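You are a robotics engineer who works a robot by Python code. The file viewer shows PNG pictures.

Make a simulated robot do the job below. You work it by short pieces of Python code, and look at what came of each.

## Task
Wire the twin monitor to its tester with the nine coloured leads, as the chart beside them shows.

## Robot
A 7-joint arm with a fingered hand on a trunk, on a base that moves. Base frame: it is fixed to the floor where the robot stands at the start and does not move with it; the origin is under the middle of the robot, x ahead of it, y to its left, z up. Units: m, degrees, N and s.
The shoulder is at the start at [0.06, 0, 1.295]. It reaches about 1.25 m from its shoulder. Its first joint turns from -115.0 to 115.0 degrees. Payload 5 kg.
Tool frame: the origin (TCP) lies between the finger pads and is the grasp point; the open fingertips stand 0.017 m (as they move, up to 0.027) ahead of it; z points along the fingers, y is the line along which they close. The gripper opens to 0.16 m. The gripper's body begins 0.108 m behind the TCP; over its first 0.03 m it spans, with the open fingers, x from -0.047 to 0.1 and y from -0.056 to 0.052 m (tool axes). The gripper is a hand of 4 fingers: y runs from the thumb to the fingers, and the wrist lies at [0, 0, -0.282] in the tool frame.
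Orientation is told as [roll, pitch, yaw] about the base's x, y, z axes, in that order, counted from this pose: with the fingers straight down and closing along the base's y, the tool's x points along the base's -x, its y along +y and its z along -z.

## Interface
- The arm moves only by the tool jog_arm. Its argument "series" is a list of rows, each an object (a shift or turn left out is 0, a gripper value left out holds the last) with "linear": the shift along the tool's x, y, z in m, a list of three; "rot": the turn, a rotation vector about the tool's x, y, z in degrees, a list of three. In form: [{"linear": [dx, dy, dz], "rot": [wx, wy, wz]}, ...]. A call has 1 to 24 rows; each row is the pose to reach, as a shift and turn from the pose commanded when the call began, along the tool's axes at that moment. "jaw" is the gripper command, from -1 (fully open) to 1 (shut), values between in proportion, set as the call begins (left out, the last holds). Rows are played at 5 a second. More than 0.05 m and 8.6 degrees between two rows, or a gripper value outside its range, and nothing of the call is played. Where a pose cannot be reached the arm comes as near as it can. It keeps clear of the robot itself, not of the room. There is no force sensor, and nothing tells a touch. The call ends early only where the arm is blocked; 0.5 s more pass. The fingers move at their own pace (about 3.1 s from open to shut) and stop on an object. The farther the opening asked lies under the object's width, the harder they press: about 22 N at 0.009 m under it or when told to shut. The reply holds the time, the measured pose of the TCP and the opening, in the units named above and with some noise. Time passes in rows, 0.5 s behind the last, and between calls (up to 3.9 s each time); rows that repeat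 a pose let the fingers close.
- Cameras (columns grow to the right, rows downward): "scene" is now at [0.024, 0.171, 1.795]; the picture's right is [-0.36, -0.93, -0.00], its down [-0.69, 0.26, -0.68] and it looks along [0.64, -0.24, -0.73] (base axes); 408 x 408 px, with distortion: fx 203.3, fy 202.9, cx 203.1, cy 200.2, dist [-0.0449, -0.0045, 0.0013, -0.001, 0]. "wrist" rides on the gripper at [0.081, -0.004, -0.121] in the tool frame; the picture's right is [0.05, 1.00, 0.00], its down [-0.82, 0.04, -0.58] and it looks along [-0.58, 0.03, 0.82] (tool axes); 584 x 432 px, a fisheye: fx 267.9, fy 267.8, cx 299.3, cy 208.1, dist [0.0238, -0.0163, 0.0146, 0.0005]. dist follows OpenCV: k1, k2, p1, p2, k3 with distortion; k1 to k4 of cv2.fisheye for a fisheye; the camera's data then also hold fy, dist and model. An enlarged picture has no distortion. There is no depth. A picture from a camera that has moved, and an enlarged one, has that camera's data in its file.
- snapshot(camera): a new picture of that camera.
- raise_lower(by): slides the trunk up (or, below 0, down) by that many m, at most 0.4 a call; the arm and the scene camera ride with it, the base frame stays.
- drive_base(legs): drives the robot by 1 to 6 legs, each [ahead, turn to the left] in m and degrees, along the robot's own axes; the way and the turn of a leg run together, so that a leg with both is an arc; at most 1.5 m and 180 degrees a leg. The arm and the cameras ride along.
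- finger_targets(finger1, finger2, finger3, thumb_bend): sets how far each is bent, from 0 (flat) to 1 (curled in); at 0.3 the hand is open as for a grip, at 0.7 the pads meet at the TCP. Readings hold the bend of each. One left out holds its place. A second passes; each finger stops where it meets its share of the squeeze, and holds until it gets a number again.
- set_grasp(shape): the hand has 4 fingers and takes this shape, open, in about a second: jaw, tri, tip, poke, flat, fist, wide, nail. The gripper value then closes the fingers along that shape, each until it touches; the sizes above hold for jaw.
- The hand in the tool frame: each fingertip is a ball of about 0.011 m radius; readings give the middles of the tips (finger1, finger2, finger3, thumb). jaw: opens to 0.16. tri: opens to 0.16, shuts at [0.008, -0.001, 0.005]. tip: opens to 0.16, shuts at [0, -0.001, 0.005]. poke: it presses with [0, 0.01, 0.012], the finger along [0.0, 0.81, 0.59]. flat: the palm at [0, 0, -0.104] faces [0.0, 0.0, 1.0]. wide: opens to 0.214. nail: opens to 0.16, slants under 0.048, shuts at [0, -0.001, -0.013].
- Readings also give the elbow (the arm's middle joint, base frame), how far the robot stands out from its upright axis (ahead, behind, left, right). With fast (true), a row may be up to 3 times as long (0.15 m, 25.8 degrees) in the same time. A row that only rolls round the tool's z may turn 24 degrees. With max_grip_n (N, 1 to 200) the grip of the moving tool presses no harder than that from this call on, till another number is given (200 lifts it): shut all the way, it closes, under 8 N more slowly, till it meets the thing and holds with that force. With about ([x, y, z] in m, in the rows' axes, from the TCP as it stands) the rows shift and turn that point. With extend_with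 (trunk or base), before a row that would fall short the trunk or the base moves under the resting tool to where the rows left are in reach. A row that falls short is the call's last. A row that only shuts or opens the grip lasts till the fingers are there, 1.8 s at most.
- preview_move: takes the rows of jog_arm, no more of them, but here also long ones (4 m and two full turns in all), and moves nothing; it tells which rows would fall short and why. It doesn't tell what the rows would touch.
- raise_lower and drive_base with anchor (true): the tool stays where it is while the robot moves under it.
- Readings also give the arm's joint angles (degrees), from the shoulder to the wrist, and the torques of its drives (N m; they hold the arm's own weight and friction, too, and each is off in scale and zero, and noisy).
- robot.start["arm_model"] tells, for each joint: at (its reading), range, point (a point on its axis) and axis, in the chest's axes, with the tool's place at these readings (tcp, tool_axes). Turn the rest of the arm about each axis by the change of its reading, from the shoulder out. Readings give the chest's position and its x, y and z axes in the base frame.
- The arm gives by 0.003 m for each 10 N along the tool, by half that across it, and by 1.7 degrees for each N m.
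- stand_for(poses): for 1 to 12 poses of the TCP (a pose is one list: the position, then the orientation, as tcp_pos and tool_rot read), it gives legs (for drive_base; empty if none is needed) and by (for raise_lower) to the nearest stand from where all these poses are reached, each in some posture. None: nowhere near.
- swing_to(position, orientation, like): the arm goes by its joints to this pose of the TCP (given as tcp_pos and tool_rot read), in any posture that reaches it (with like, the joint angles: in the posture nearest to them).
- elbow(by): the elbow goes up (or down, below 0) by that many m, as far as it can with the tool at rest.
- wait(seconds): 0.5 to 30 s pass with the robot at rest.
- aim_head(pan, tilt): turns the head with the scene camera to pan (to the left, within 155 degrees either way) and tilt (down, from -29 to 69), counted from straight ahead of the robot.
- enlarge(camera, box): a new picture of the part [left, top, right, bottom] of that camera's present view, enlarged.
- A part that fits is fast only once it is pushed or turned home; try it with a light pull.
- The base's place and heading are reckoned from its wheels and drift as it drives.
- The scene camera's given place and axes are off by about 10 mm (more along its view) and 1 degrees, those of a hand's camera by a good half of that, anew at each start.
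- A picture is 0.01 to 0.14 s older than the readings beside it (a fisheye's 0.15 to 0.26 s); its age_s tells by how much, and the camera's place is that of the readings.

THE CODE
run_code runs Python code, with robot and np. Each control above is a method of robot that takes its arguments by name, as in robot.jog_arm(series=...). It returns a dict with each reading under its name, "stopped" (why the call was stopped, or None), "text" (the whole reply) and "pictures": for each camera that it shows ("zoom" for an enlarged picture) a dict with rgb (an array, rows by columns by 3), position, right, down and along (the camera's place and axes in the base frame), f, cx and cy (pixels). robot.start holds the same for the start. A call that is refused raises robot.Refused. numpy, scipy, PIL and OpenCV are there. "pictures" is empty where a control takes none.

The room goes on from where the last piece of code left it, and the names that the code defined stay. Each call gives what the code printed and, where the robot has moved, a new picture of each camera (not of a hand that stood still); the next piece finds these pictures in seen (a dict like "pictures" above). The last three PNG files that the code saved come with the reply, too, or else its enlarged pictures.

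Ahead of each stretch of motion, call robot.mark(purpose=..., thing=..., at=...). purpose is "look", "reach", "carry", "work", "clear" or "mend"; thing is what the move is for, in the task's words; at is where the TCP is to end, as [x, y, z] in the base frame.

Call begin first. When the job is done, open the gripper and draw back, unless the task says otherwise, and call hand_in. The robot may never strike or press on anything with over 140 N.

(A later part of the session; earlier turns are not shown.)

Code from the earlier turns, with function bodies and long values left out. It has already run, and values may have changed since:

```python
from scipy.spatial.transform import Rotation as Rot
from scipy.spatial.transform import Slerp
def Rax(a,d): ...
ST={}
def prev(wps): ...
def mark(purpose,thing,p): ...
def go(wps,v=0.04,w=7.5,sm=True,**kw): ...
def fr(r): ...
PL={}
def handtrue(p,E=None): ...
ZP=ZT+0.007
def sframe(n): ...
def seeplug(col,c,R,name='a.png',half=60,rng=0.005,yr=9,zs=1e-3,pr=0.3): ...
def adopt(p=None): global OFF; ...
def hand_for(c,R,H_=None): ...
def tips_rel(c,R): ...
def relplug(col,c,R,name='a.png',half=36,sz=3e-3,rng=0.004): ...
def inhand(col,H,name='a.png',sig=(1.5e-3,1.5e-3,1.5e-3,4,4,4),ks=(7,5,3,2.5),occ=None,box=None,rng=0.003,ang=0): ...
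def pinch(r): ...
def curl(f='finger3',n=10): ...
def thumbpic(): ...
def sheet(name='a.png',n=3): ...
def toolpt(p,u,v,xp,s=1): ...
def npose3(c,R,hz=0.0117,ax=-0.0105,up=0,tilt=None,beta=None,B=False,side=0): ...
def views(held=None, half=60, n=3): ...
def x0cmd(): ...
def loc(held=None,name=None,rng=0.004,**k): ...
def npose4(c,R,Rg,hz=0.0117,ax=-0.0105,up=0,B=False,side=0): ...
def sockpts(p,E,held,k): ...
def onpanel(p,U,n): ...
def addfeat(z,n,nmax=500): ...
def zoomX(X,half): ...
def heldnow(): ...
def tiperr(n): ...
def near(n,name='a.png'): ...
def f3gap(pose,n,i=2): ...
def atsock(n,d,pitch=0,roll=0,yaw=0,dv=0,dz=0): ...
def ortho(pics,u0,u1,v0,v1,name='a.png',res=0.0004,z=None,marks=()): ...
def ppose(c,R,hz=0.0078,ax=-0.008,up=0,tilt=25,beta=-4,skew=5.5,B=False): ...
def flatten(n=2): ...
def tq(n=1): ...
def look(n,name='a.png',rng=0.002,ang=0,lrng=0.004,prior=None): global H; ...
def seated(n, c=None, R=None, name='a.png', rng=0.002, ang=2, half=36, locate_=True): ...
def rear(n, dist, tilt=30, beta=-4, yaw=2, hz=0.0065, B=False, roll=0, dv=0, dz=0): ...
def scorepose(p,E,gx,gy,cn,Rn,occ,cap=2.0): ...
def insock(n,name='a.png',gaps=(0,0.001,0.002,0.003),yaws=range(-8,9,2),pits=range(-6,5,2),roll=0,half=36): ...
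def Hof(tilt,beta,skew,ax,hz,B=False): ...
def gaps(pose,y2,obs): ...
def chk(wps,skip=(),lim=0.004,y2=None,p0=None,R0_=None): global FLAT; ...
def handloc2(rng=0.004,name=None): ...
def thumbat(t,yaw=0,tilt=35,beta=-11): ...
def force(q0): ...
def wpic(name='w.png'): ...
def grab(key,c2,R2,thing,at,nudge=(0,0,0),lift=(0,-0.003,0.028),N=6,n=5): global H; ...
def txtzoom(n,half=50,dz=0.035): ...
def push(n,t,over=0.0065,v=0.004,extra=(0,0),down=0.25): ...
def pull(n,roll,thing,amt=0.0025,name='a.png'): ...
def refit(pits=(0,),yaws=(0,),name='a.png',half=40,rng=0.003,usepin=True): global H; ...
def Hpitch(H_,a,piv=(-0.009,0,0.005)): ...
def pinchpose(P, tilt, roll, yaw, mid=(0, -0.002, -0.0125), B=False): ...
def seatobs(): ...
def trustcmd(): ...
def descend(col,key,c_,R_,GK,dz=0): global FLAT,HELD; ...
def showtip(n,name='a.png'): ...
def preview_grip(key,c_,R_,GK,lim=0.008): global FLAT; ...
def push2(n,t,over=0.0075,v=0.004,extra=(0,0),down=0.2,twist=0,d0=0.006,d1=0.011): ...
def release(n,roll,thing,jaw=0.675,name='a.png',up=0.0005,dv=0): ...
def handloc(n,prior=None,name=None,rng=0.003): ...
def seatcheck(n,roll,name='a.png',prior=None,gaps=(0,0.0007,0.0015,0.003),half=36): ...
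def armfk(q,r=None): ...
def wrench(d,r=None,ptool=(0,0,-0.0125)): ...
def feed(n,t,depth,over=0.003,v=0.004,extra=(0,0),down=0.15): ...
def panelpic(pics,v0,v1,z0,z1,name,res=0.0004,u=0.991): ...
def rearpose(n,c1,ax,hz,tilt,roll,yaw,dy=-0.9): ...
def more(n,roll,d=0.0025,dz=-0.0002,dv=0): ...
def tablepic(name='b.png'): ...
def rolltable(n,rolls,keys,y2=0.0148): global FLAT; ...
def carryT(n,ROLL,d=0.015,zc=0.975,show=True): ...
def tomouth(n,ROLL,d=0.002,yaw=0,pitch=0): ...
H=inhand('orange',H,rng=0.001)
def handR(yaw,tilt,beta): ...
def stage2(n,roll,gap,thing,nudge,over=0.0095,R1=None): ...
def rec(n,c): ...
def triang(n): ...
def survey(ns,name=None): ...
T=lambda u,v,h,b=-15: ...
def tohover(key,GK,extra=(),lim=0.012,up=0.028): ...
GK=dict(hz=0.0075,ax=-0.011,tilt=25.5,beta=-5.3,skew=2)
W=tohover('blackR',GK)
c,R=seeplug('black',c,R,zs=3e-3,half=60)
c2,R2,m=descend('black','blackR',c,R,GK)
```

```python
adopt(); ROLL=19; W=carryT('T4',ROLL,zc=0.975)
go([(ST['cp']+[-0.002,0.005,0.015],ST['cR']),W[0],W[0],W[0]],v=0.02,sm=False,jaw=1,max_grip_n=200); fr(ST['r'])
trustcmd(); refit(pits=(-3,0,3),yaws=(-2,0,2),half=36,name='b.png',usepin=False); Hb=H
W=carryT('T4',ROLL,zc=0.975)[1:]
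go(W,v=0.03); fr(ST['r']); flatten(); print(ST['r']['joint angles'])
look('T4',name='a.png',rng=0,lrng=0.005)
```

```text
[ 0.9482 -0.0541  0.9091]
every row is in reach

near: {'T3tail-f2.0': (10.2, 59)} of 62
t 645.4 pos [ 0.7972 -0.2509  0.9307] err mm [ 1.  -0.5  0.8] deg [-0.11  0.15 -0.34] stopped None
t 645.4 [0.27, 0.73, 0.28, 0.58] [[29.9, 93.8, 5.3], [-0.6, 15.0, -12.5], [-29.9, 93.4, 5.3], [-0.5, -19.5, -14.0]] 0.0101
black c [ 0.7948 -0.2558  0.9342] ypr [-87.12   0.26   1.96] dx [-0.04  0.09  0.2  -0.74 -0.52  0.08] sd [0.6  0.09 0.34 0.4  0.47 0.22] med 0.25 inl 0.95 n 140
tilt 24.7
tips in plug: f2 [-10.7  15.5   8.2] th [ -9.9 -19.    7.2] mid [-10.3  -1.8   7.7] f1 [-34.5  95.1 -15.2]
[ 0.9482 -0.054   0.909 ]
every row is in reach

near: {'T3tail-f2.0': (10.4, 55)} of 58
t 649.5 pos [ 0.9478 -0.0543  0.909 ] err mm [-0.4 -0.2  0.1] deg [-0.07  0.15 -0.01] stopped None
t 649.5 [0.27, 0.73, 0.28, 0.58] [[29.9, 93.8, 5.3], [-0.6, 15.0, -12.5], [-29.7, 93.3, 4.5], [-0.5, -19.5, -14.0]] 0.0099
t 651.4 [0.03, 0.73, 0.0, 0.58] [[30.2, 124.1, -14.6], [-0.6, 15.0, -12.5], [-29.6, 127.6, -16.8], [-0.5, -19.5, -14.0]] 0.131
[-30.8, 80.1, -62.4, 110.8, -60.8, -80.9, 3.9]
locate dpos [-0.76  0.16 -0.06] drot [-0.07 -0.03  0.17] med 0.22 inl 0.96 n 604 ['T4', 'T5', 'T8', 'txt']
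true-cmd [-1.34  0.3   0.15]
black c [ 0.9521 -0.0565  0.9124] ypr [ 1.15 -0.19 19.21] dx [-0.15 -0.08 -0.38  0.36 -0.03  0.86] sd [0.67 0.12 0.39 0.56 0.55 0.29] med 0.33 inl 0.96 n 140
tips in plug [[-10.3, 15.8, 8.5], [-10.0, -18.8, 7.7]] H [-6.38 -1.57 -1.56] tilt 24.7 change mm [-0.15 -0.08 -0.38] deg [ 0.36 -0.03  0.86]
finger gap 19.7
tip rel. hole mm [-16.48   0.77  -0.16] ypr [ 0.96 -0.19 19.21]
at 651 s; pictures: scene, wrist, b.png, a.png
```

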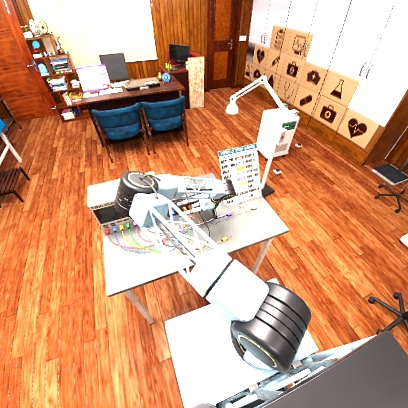

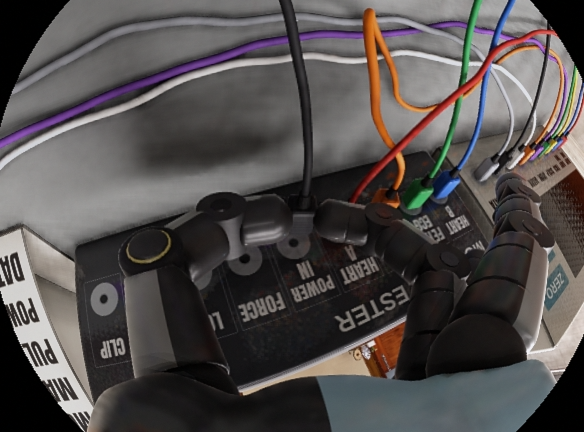

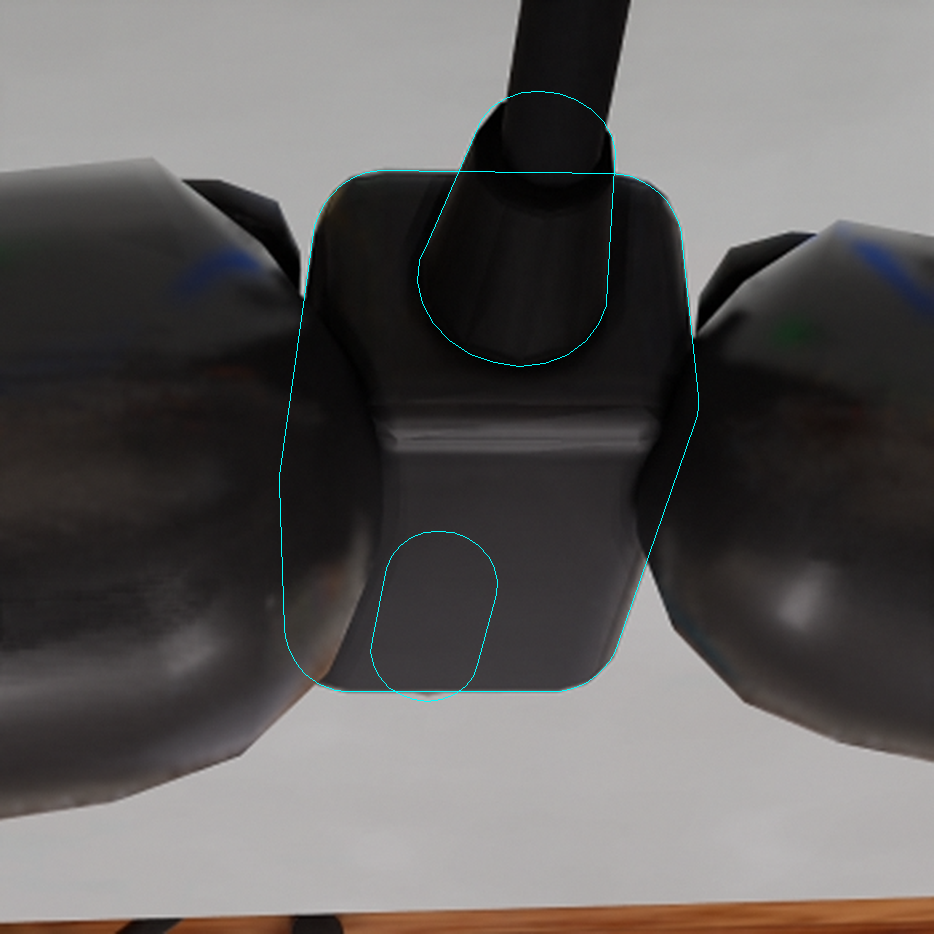

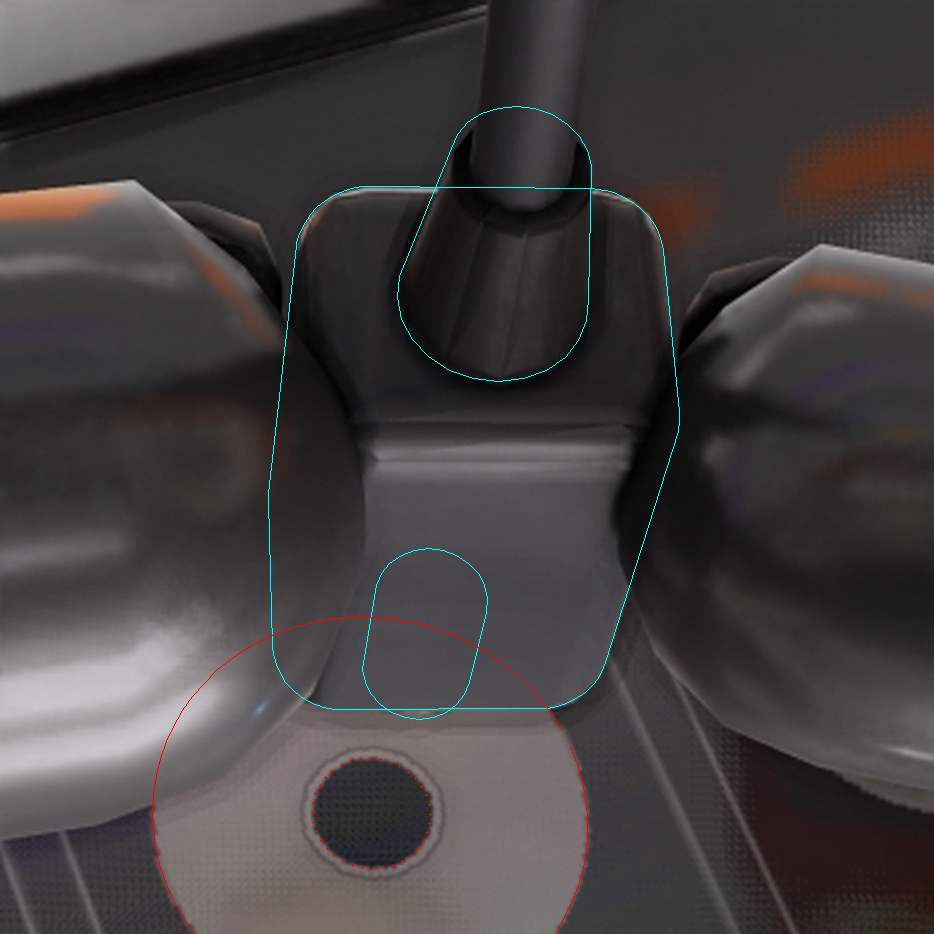

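```python
addfeat(txtzoom('T4',50,0.04),'T4')
adopt(); tgt=hand_for(*atsock('T4',0.002,roll=ROLL,yaw=1.0))
go([(tgt[0],tgt[1],0.009),tgt,tgt],sm=False); fr(ST['r'])
t=look('T4',name='a.png',rng=0)
```

```text
features 500
t 652.4 pos [ 0.9621 -0.0551  0.9093] err mm [ 0.7 -0.6 -0.1] deg [ 0.26 -0.19 -0.17] stopped None
t 652.4 [0.03, 0.73, 0.0, 0.58] [[30.2, 124.1, -14.6], [-0.6, 15.0, -12.5], [-29.6, 127.6, -16.8], [-0.5, -19.5, -14.0]] 0.131
locate dpos [-1.9   0.12  0.58] drot [-0.05  0.03  0.12] med 0.22 inl 0.97 n 1071 ['T4', 'T5', 'T8', 'txt']
true-cmd [-0.43 -0.7   0.42]
black c [ 0.9659 -0.0581  0.9132] ypr [ 0.61 -0.49 19.08] dx [-0.2  -0.06  0.22 -0.13 -0.49 -0.4 ] sd [0.66 0.11 0.38 0.44 0.51 0.4 ] med 0.36 inl 0.92 n 142
tips in plug [[-10.1, 15.7, 8.4], [-9.6, -18.8, 7.5]] H [-6.29 -1.61 -1.85] tilt 24.2 change mm [-0.2  -0.06  0.22] deg [-0.13 -0.49 -0.4 ]
finger gap 5.6
tip rel. hole mm [-2.64 -1.08  0.81] ypr [ 0.42 -0.49 19.08]
at 652 s; pictures: scene, wrist, a.png
```

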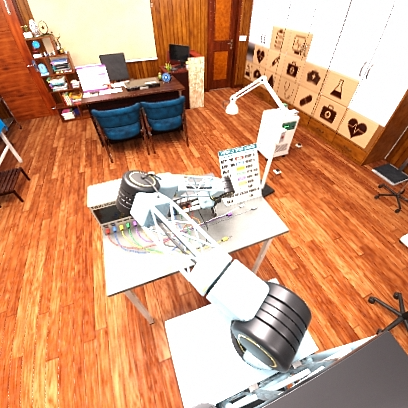

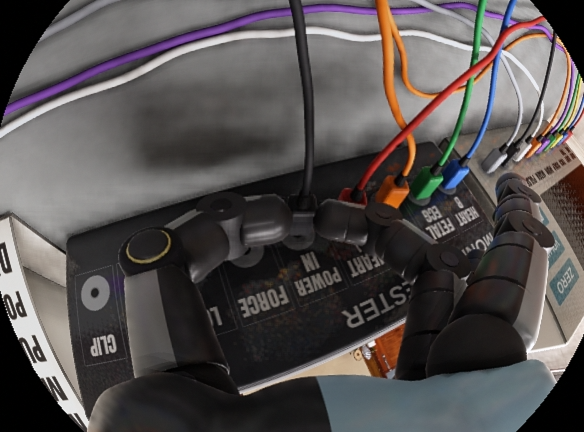

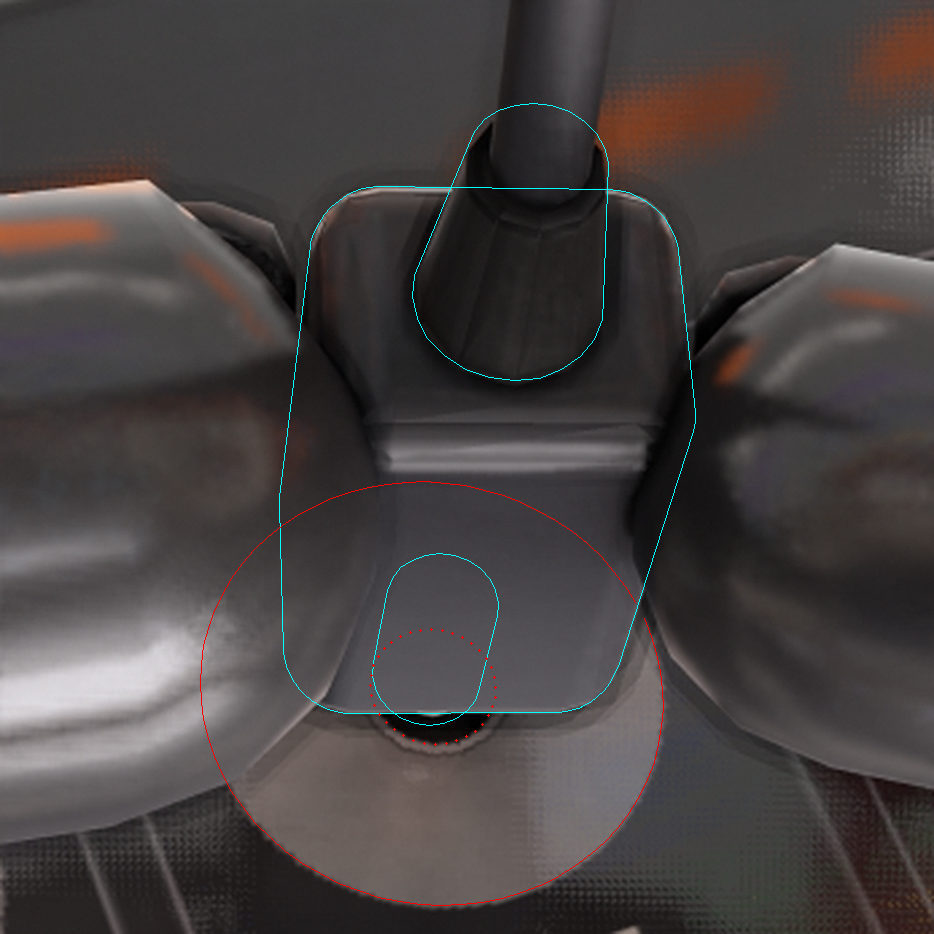

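```python
Hn=H; H=Hb; tb_=tiperr('T4'); H=Hn
t=np.array([-0.0025,-0.0008,(t[2]+tb_[2])/2]); print(t)
mark('work','black lead, push into the tester',hand_for(*atsock('T4',-0.009,roll=ROLL))[0])
push2('T4',t,over=0.0065,twist=2.5,d0=0.0035,d1=0.0075); wrench(tq()-ST['q0']); fr(ST['r'])
c1,R1=seatcheck('T4',ROLL,prior=ST['h0'],gaps=(0,0.0007,0.0015,0.003,0.005,0.007)); print(f3gap(handtrue(ST['pic']),'T4'))
```

```text
tip rel. hole mm [-2.29 -1.11  0.75] ypr [ 0.15  0.14 18.84]
[-0.0025 -0.0008  0.0008]
t 654.7 pos [ 0.9748 -0.0557  0.9072] err mm [-4.4 -2.2  0.2] deg [ 0.2  -0.45  0.38] stopped None
dtorque [ 0.09 -3.77 -1.04 -6.83  2.76  0.72  0.42] F ~ 10.3 / -2.8 N
F by hand (u,v,z) [15.3 -0.6 -2.8] resid [ 0.79 -0.42  0.65 -0.39 -0.56 -0.37  0.42]
t 654.7 [0.03, 0.73, 0.0, 0.58] [[30.2, 124.1, -14.6], [-0.3, 13.5, -13.1], [-29.6, 127.6, -16.8], [-0.5, -19.5, -14.0]] 0.1306
locate dpos [-0.74  0.99  0.17] drot [-0.05  0.    0.19] med 0.21 inl 0.96 n 799 ['T4', 'T5', 'T7', 'T8', 'txt']
true-cmd [-4.44 -1.31  0.34]
hand vs prior [ 2.49 -0.59 -1.68]
black c [ 0.9748 -0.0575  0.9109] ypr [ 1.66 -5.68 19.45] dx [ 0.18 -0.04  0.27  0.4  -0.82 -0.27] sd [0.4  0.23 0.15 0.49 0.44 0.48] med 0.28 inl 0.95 n 156
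T4 front face gap 2.81 lat -0.27 -0.34 ypr [ 1.5 -5.7 19.5]
tips in plug: f2 [-5.  13.9  9.1] th [ -3.8 -19.    7.9] mid [-4.4 -2.5  8.5] f1 [-38.5 123.7   7. ]
-1.2
at 655 s; pictures: scene, wrist, a.png
```

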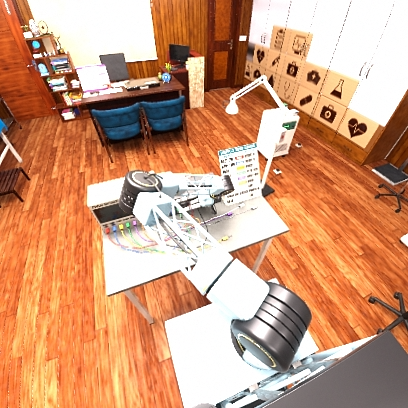

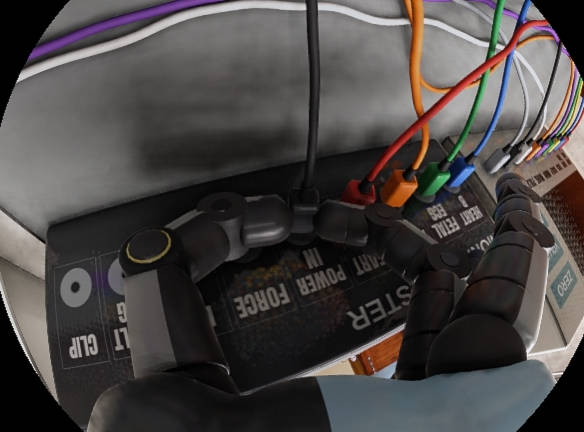

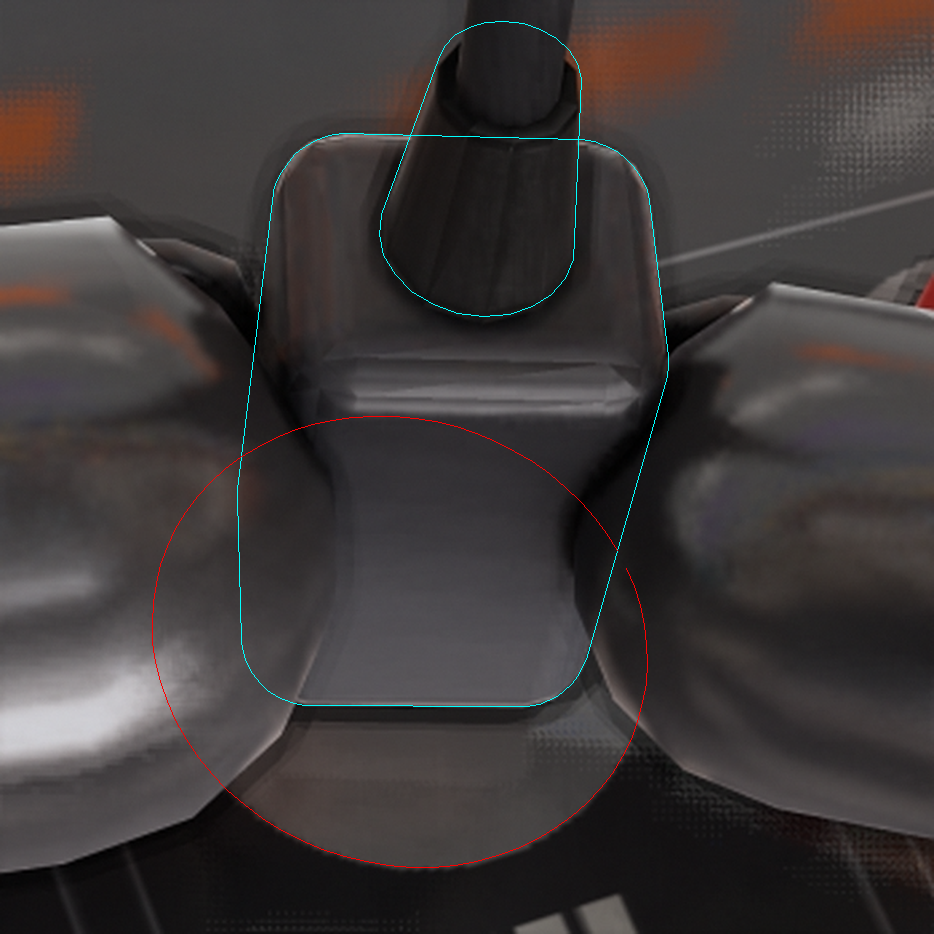

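```python
hp0=handtrue(ST['pic'])[0]
mark('mend','black lead, level the cocked plug',hp0+[0,0,0.002])
p=np.array([hp0[0]+0.0015,ST['cp'][1]-0.0005,hp0[2]+0.0021])
go([(p,ST['cR'],0.002),(p,ST['cR']),(p,ST['cR'])],sm=False,tol=0.012); wrench(tq()-ST['q0']); fr(ST['r'])
handloc('T4',prior=hp0+[0,0,0.0015],rng=0.003); print((handtrue(ST['pic'])[0]-hp0)*1000)
c1,R1=insock('T4',gaps=(0.0007,0.0015,0.002,0.003),yaws=range(-1,4,1),pits=range(-7,3,1),roll=ROLL); q=tips_rel(c1,R1)
```

```text
t 655.6 pos [ 0.9746 -0.0563  0.9073] err mm [-1.6 -2.3 -2.2] deg [-0.08 -0.23  0.33] stopped None
F by hand (u,v,z) [ 8.  -1.2  0.3] resid [ 0.35 -0.14  0.23 -0.21 -0.28 -0.24  0.46]
t 655.6 [0.03, 0.73, 0.0, 0.58] [[30.2, 124.1, -14.6], [0.1, 15.0, -12.7], [-29.6, 127.6, -16.8], [-0.5, -19.5, -14.0]] 0.1306
locate dpos [-0.8   1.18  0.9 ] drot [-0.   -0.    0.21] med 0.22 inl 0.97 n 935 ['T4', 'T5', 'T7', 'T8', 'txt']
true-cmd [-1.74 -1.17 -1.22]
[-0.2397 -0.3561  0.8768]
black c [ 0.9748 -0.0576  0.9113] ypr [ 1.74 -4.48 19.54] dx [-0.83 -0.12  0.3   0.51 -0.6  -0.26] sd [0.38 0.13 0.15 0.45 0.41 0.28] med 0.32 inl 0.93 n 162
T4 front face gap 2.82 lat -0.39 -0.24 ypr [ 1.6 -4.5 19.5]
tips in plug: f2 [-5.7 15.5  9. ] th [ -4.1 -19.    8.5] mid [-4.9 -1.8  8.8] f1 [-39.3 123.5   6.2]
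at 656 s; pictures: scene, wrist, a.png
```

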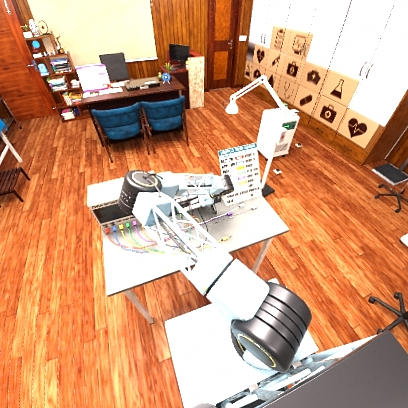

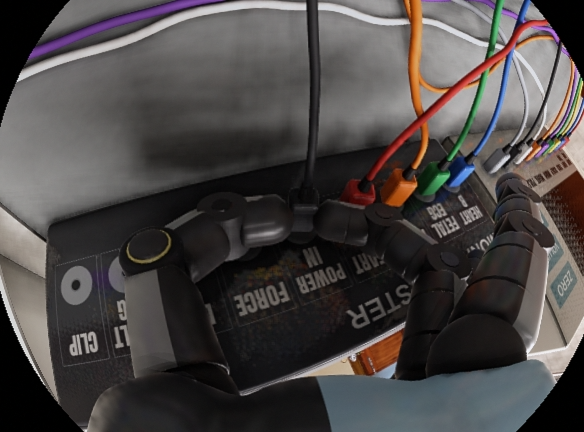

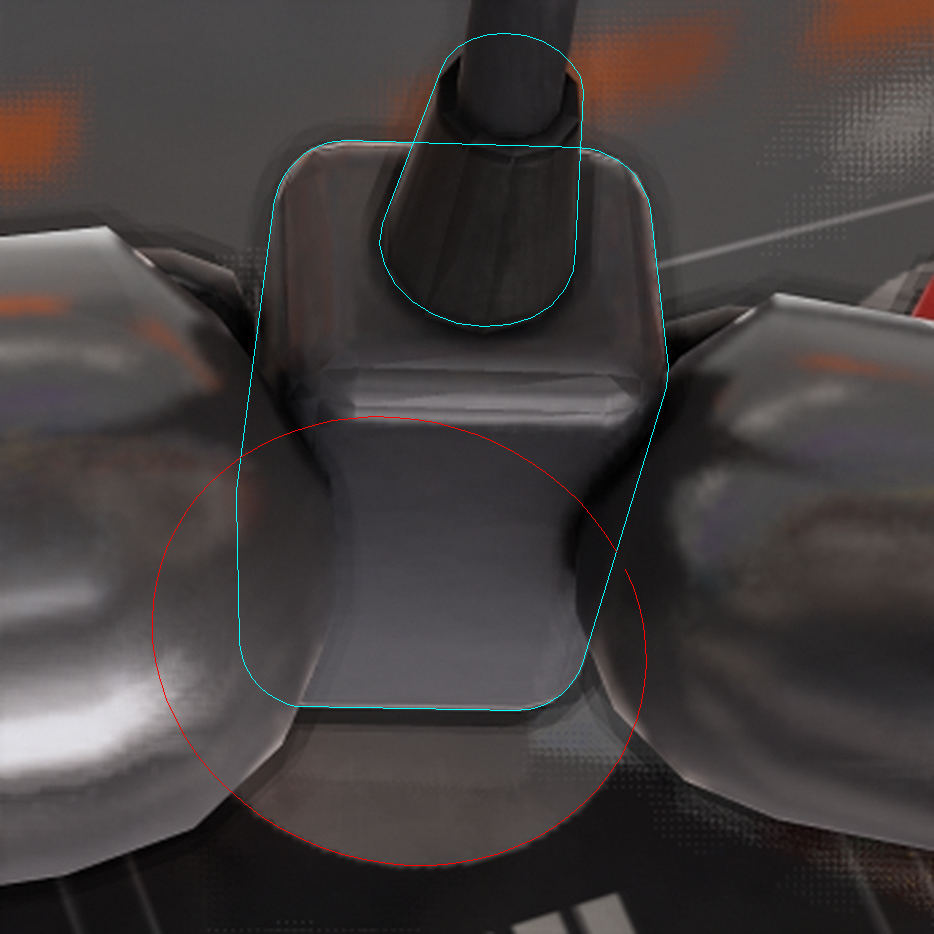

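```python
hp0=handtrue(ST['pic'])[0]; R_=ST['cR']; P=pinch(ST['r']).mean(0)
Rt=Rax('z',1.2)@R_; sh=R_@P-Rt@P
p1=ST['cp']+[-0.0005,0.0,0.0016]; p2=p1+sh+[0.0065,0,-0.0002]
mark('work','black lead, press home in the tester',hp0+[0.003,0,0.0015])
go([(p1,R_),(p1+sh,Rt),(p2,Rt,0.002),(p2,Rt),(p2,Rt)],sm=False,tol=0.014); wrench(tq()-ST['q0']); fr(ST['r'])
handloc('T4',prior=hp0+[0.003,0,0.0018],rng=0.003); print((handtrue(ST['pic'])[0]-hp0)*1000)
c1,R1=insock('T4',gaps=(0,0.0007,0.0015,0.002,0.003),yaws=range(-1,5,1),pits=range(-6,4,1),roll=ROLL); q=tips_rel(c1,R1)
```

```text
t 657.6 pos [ 0.9788 -0.0557  0.9106] err mm [-3.3 -1.9 -0.3] deg [-0.03 -0.21  0.35] stopped None
F by hand (u,v,z) [10.6  1.2  0.9] resid [ 0.99 -0.72  1.05 -0.28 -0.46 -0.15  0.35]
t 657.6 [0.03, 0.73, 0.0, 0.58] [[30.2, 124.1, -14.6], [-0.5, 13.8, -13.4], [-30.2, 129.5, -20.0], [-0.5, -19.5, -14.0]] 0.1307
locate dpos [-1.17  0.14  0.17] drot [ 0.02 -0.02  0.16] med 0.22 inl 0.96 n 823 ['T3', 'T4', 'T7', 'T8', 'txt']
true-cmd [-3.72 -1.87 -0.02]
[ 3.8624 -0.5945  2.6078]
black c [ 0.9751 -0.0581  0.9118] ypr [ 3.62 -3.36 18.15] dx [-0.55  0.05  0.34 -0.88 -1.47 -0.11] sd [0.39 0.2  0.14 0.41 0.42 0.45] med 0.27 inl 0.89 n 181
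T4 front face gap 2.54 lat -0.43 -0.01 ypr [ 3.4 -3.4 18.1]
tips in plug: f2 [-1.7 14.3 11.9] th [ -0.6 -18.9   9.9] mid [-1.2 -2.3 10.9] f1 [-35.1 123.8  10.3]
at 658 s; pictures: scene, wrist, a.png
```

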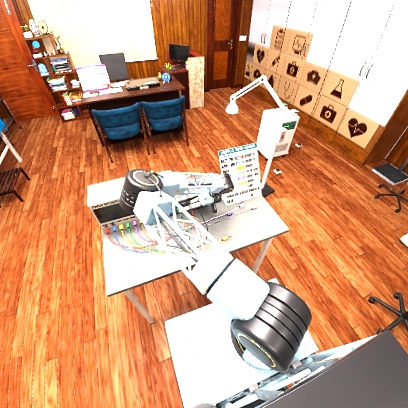

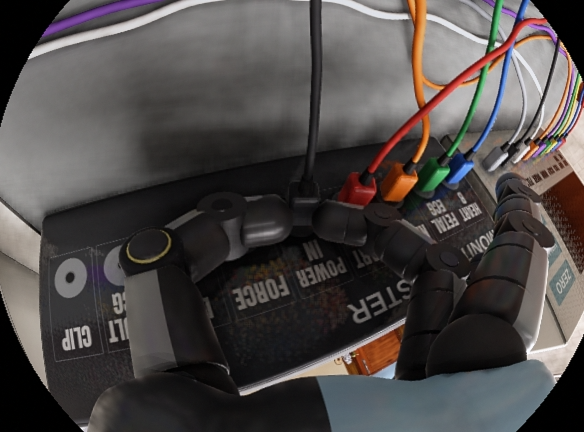

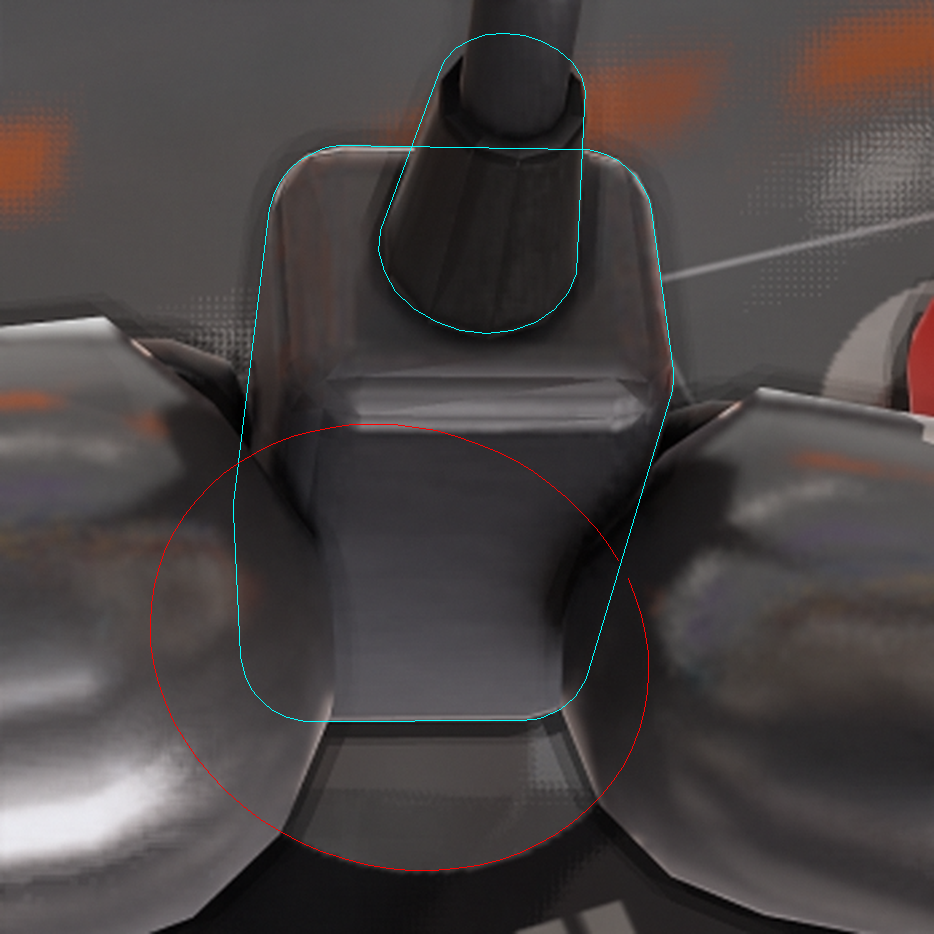

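```python
hp0=handtrue(ST['pic'])[0]; pr=np.array([hp0[0]-0.0005,hp0[1]+0.0012,hp0[2]]); Rc=ST['cR']
g=rearpose('T4',c1,-17.5,3.0,34,24,2.5); g=(g[0]+[0,0,-0.0012],g[1]); gf=(g[0]+[0.0026,0,0.0012],g[1]); chk([g,gf],y2=0.0195,lim=0.008,p0=pr,R0_=Rc); chk([gf],y2=0.0146,lim=0.008,p0=g[0],R0_=g[1])
mark('mend','black lead, take the plug by its rear corners',g[0])
go([(pr,Rc)]*3+[(g[0]+[0,0,0.002],g[1],0.005),g,g,g],w=4,sm=False,jaw=0.76,tol=0.01); fr(ST['r'])
handloc('T4',prior=g[0],rng=0.004)
c1,R1=insock('T4',gaps=(0.0015,0.002,0.003,0.004),yaws=range(-2,5,1),pits=range(-9,2,1),roll=ROLL); q=tips_rel(c1,R1)
```

```text
near: {'tester-f3.0': (-2.2, 0), 'T3-f2.0': (1.1, 4), 'T3tail-f2.0': (4.2, 3)} of 5
near: {'tester-f3.0': (1.9, 0), 'T3-f2.0': (4.0, 0), 'T3tail-f2.0': (7.5, 0)} of 1
t 659.8 pos [ 0.9635 -0.0549  0.9043] err mm [-1.1 -2.  -0.2] deg [-0.01  0.2  -0.15] stopped None
t 659.8 [0.01, 0.71, 0.02, 0.56] [[30.1, 125.2, -15.5], [-0.3, 20.4, -12.3], [-29.8, 122.9, -12.3], [-0.3, -22.4, -13.8]] 0.0196
locate dpos [ 0.29  0.59 -0.16] drot [-0.   -0.02  0.23] med 0.19 inl 0.98 n 934 ['T4', 'T5', 'T8', 'txt']
true-cmd [-0.12 -1.3  -0.32]
black c [ 0.9742 -0.0573  0.9115] ypr [ 1.27 -3.71 16.29] dx [-1.36 -0.    0.3  -2.7   0.3  -0.01] sd [0.36 0.05 0.09 0.33 0.24 0.16] med 0.33 inl 0.87 n 286
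T4 front face gap 3.36 lat -0.23 -0.17 ypr [ 1.1 -3.7 16.3]
tips in plug: f2 [-15.9  20.2   6.1] th [-16.9 -22.4   1.7] mid [-16.4  -1.1   3.9] f1 [-43.1 125.9   8. ]
at 660 s; pictures: scene, wrist, a.png
```

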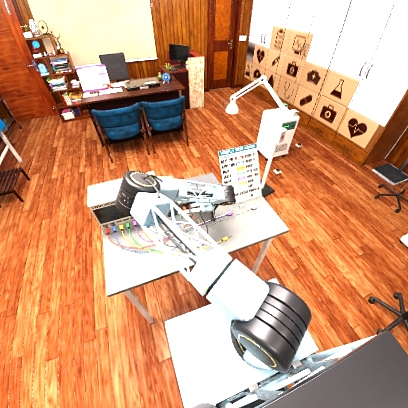

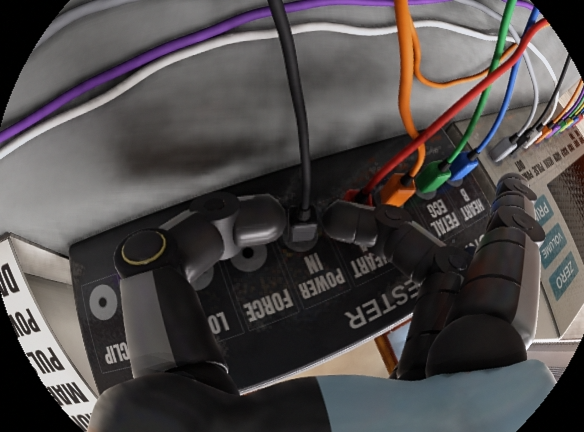

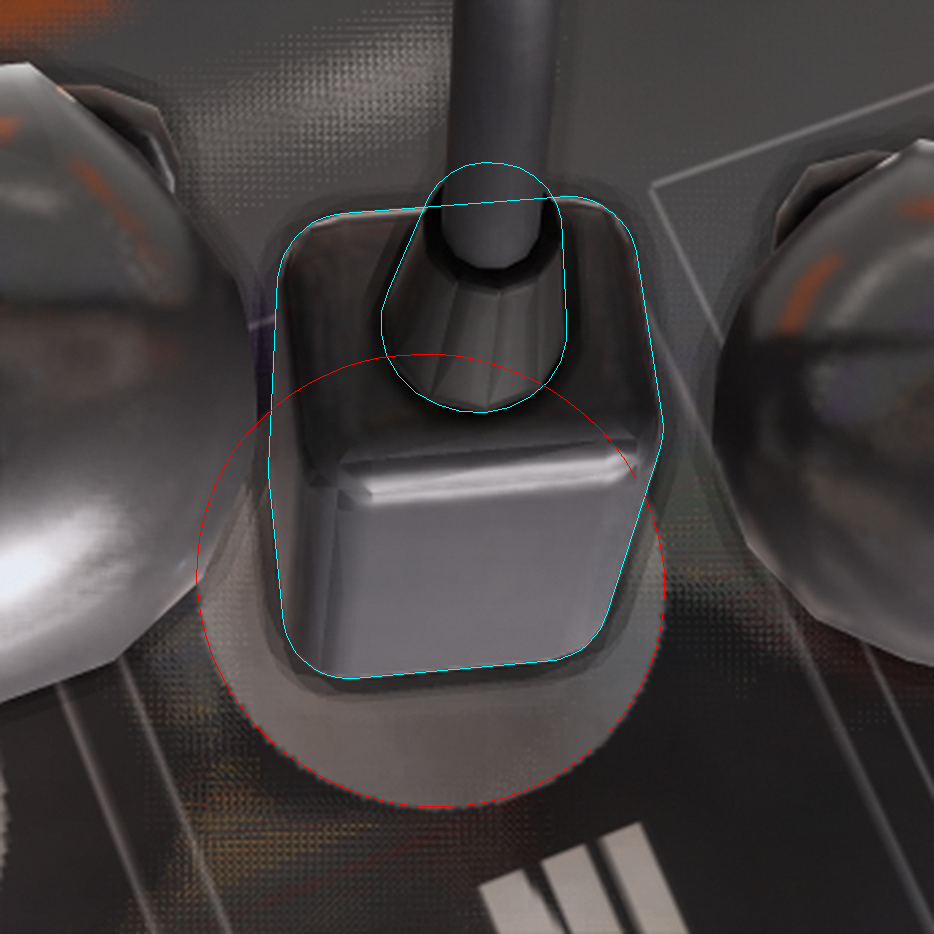

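```python
hp0=handtrue(ST['pic'])[0]; d=R1@np.array([-0.0009,0.0,-0.0007]); p=ST['cp']+d
go([(p,ST['cR'])]*3,sm=False,jaw=1,max_grip_n=200); fr(ST['r']); flatten(3); assert ST['r']['bend'][2]<0.045
ST['q0']=tq(); mark('work','black lead, press home in the tester',hp0+[0.003,0,0.002])
p1=ST['cp']+[0.0005,0.0004,0.0022]; p2=p1+[0.0105,0,-0.0005]
go([(p1,ST['cR']),(p1,ST['cR']),(p2,ST['cR'],0.003),(p2,ST['cR']),(p2,ST['cR'])],sm=False,tol=0.018); fr(ST['r']); wrench(tq()-ST['q0'])
handloc('T4',prior=hp0+d+[0.004,0.0004,0.002],rng=0.003); print((handtrue(ST['pic'])[0]-hp0-d)*1000)
c1,R1=insock('T4',gaps=(0,0.0007,0.0015,0.002,0.003),yaws=range(-2,4,1),pits=range(-5,4,1),roll=ROLL); q=tips_rel(c1,R1)
```

```text
t 660.9 pos [ 0.9647 -0.0556  0.904 ] err mm [ 1.  -2.9  0.2] deg [-0.09  0.2  -0.14] stopped None
t 660.9 [0.08, 0.73, 0.09, 0.58] [[30.4, 117.6, -9.0], [0.1, 14.6, -14.0], [-30.3, 116.5, -7.0], [-0.2, -17.4, -14.8]] 0.0121
t 661.8 [0.01, 0.73, 0.02, 0.58] [[30.6, 125.9, -14.9], [0.0, 15.3, -13.1], [-30.1, 123.3, -13.8], [0.6, -17.6, -13.7]] 0.1315
t 663.5 pos [ 0.9671 -0.0525  0.9054] err mm [-7.7 -0.2 -0.1] deg [ 0.1   0.19 -0.17] stopped None
t 663.5 [0.01, 0.73, 0.02, 0.58] [[30.6, 125.9, -14.9], [0.0, 15.3, -13.1], [-29.0, 122.8, -13.1], [-0.1, -18.4, -15.3]] 0.1315
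F by hand (u,v,z) [20.7  0.3  3.2] resid [-0.12  0.06 -0.16 -0.05 -0.18  0.08 -0.1 ]
locate dpos [-0.59 -0.51 -0.27] drot [-0.09 -0.01  0.18] med 0.20 inl 0.98 n 827 ['T4', 'T5', 'T8', 'txt']
true-cmd [-7.51 -0.85 -0.4 ]
[3.609  0.8529 1.6229]
black c [ 0.9774 -0.0569  0.9127] ypr [ 0.3  -0.03 21.15] dx [-0.2   0.07  0.16  2.15  0.02  0.12] sd [0.88 0.15 0.17 0.33 0.42 0.42] med 0.11 inl 0.97 n 127
T4 front face gap 0.20 lat 0.00 0.17 ypr [ 0.1 -0.  21.2]
tips in plug: f2 [-17.7  15.2   3.2] th [-17.7 -18.5   3.5] mid [-17.7  -1.6   3.4] f1 [-48.1 125.5  -6.3]
at 664 s; pictures: scene, wrist, a.png
```

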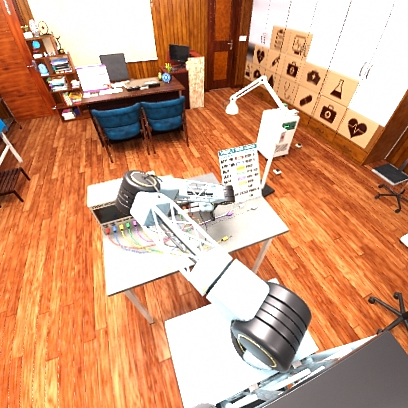

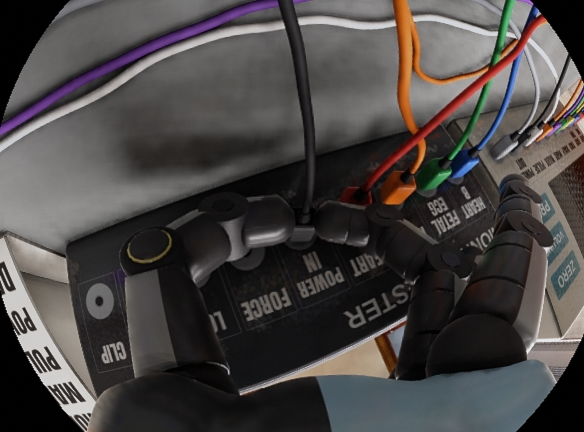

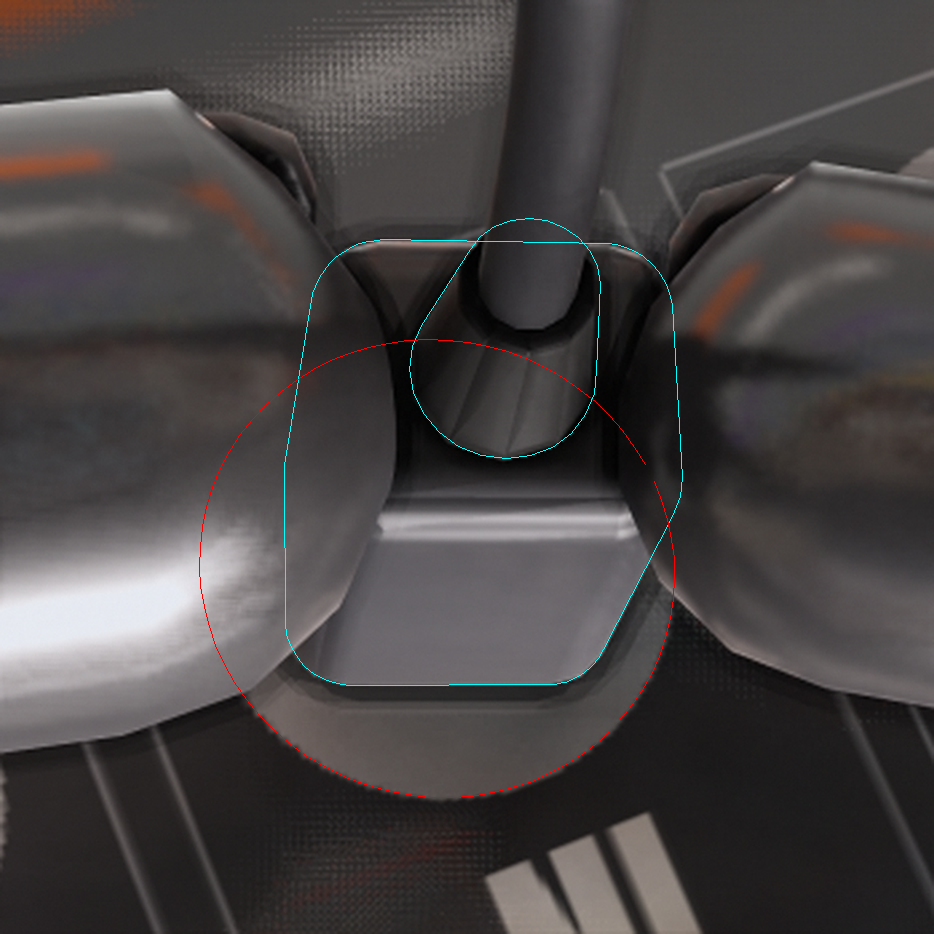

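```python
ROLL=21; c1,R1=more('T4',ROLL,d=0.002)
c1,R1=pull('T4',ROLL,'black lead',amt=0.0038); wrench(tq()-ST['q0'])
c1,R1=release('T4',ROLL,'black lead',jaw=0.78,up=0.002,dv=-0.0005); HELD=None; rec('T4',c1)
```

```text
t 664.4 pos [ 0.9677 -0.0526  0.9051] err mm [-9.1 -0.3 -0.2] deg [ 0.05  0.12 -0.15] stopped None
F by hand (u,v,z) [24.3  0.2  4.5] resid [-0.05 -0.04 -0.05 -0.04 -0.2   0.17 -0.04]
locate dpos [-0.44 -0.37 -0.23] drot [-0.1  -0.    0.13] med 0.19 inl 0.98 n 829 ['T4', 'T5', 'T8', 'txt']
true-cmd [-8.76 -0.94 -0.44]
hand vs prior [ 0.75 -0.09 -0.24]
black c [ 0.9774 -0.0569  0.9128] ypr [ 0.32  0.09 21.18] dx [-0.13  0.06  0.14  0.18  0.13  0.09] sd [0.89 0.15 0.18 0.37 0.43 0.47] med 0.13 inl 0.95 n 125
T4 front face gap 0.13 lat -0.00 0.15 ypr [ 0.1  0.1 21.2]
tips in plug: f2 [-17.1  15.1   3. ] th [-17.1 -18.7   3.2] mid [-17.1  -1.8   3.1] f1 [-47.5 125.3  -6.9]
t 665.7 pos [ 0.9658 -0.0542  0.9049] err mm [ 1.6 -1.5 -0.1] deg [-0.04  0.22 -0.12] stopped None
dtorque [ 0.18  1.08  0.54  0.87 -0.84  0.06 -0.07] F ~ -1.3 / -0.2 N
locate dpos [-0.21  0.74 -0.11] drot [-0.02 -0.03  0.22] med 0.20 inl 0.97 n 856 ['T4', 'T5', 'T8', 'txt']
true-cmd [ 2.12 -0.7  -0.17]
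hand vs prior [-1.68 -0.23  0.05]
black c [ 0.9769 -0.0571  0.9129] ypr [ 1.12  0.45 21.08] dx [ 0.02  0.08  0.09  0.1  -0.9  -0.8 ] sd [0.95 0.14 0.16 0.35 0.43 0.45] med 0.21 inl 0.95 n 128
T4 front face gap 0.68 lat -0.04 0.15 ypr [ 0.9  0.5 21.1]
tips in plug: f2 [-18.1  15.3   2.8] th [-18.4 -18.5   3. ] mid [-18.2  -1.6   2.9] f1 [-47.4 125.8  -7.2]
F by hand (u,v,z) [-1.9 -0.  -0.7] resid [ 0.03 -0.   -0.07 -0.12 -0.31 -0.01 -0.07]
t 666.8 pos [ 0.9642 -0.0551  0.9068] err mm [-1.3 -1.9 -0.3] deg [-0.05  0.27 -0.09] stopped None
t 666.8 [0.01, 0.72, 0.01, 0.56] [[30.6, 125.9, -14.9], [0.2, 18.0, -13.2], [-29.7, 125.0, -14.9], [-0.1, -21.1, -14.8]] 0.0176
locate dpos [ 0.47  0.61 -0.03] drot [ 0.01 -0.03  0.22] med 0.21 inl 0.97 n 881 ['T4', 'T5', 'T8', 'txt']
true-cmd [-0.09 -1.18 -0.18]
hand vs prior [-0.94 -0.98  1.99]
black c [ 0.9768 -0.0572  0.9128] ypr [ 1.28  0.17 21.14] dx [-0.12  0.01  0.17  0.14 -1.1  -0.55] sd [0.43 0.08 0.08 0.35 0.24 0.19] med 0.25 inl 0.87 n 196
T4 front face gap 0.82 lat -0.15 0.18 ypr [ 1.1  0.2 21.1]
tips in plug: f2 [-19.1  18.    5.1] th [-18.9 -21.1   4.7] mid [-19.   -1.6   4.9] f1 [-47.7 125.9  -4.8]
at 667 s; pictures: scene, wrist, a.png
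```

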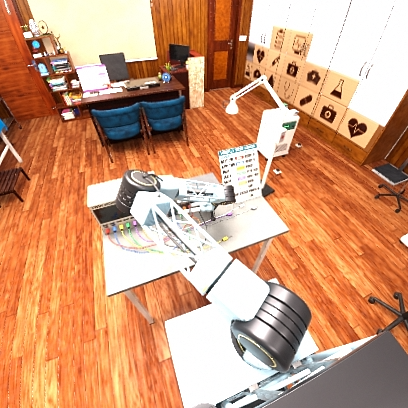

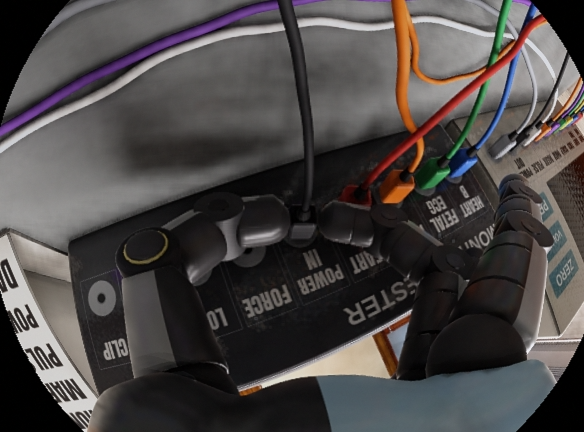

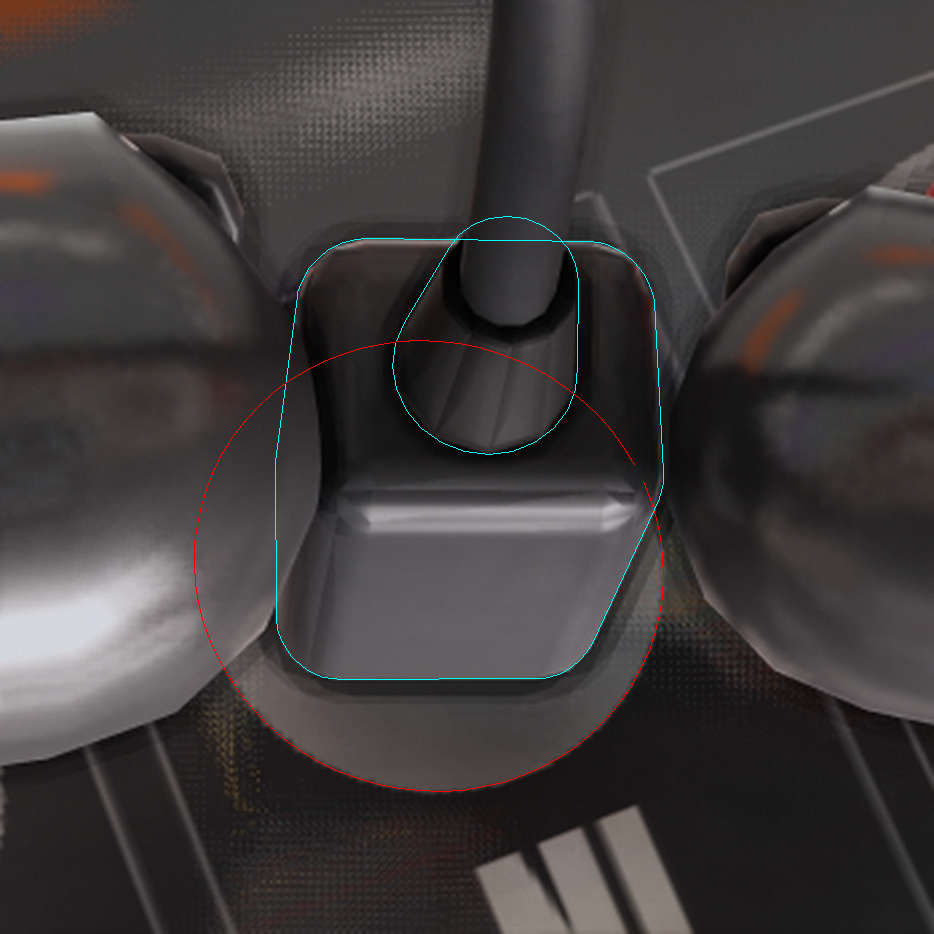

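```python
tablepic()
adopt(); p0=ST['cp']; Rc=ST['cR']
c,R=PL['greyR']; hk0=T(c[0]+0.023,c[1]+0.002,0.017)
sl=Slerp([0,1],Rot.from_matrix([Rc,hk0[1]]))
W=[(p0+[-0.007,-0.007,0.02],Rc,0.01),(p0+[-0.025,-0.035,0.05],sl(0.12).as_matrix()),(np.array([0.905,-0.22,0.955]),sl(0.6).as_matrix())]
W2=[(hk0[0]+[0,0.012,0.047],hk0[1]),(hk0[0]+[0,0,0.022],hk0[1])]
print(prev(W+W2+[hk0])[:22]); chk(W+W2+[hk0],y2=0.0215,lim=0.015)
```

```text
every row is in reach

near: {'tester-f3.0': (6.0, 0), 'T3-f2.0': (9.0, 0), 'T3tail-f2.0': (12.4, 0), 'T4-th.0': (6.3, 0), 'T4tail-th.0': (9.8, 0), 'greyR-th.0': (2.2, 66), 'greyRpin-th.0': (5.8, 66), 'table-th.0': (5.0, 66), 'whiteR-f2.0': (13.6, 66), 'greyRrel-th.0': (12.5, 66)} of 67
at 667 s; pictures: scene, wrist, b.png
```

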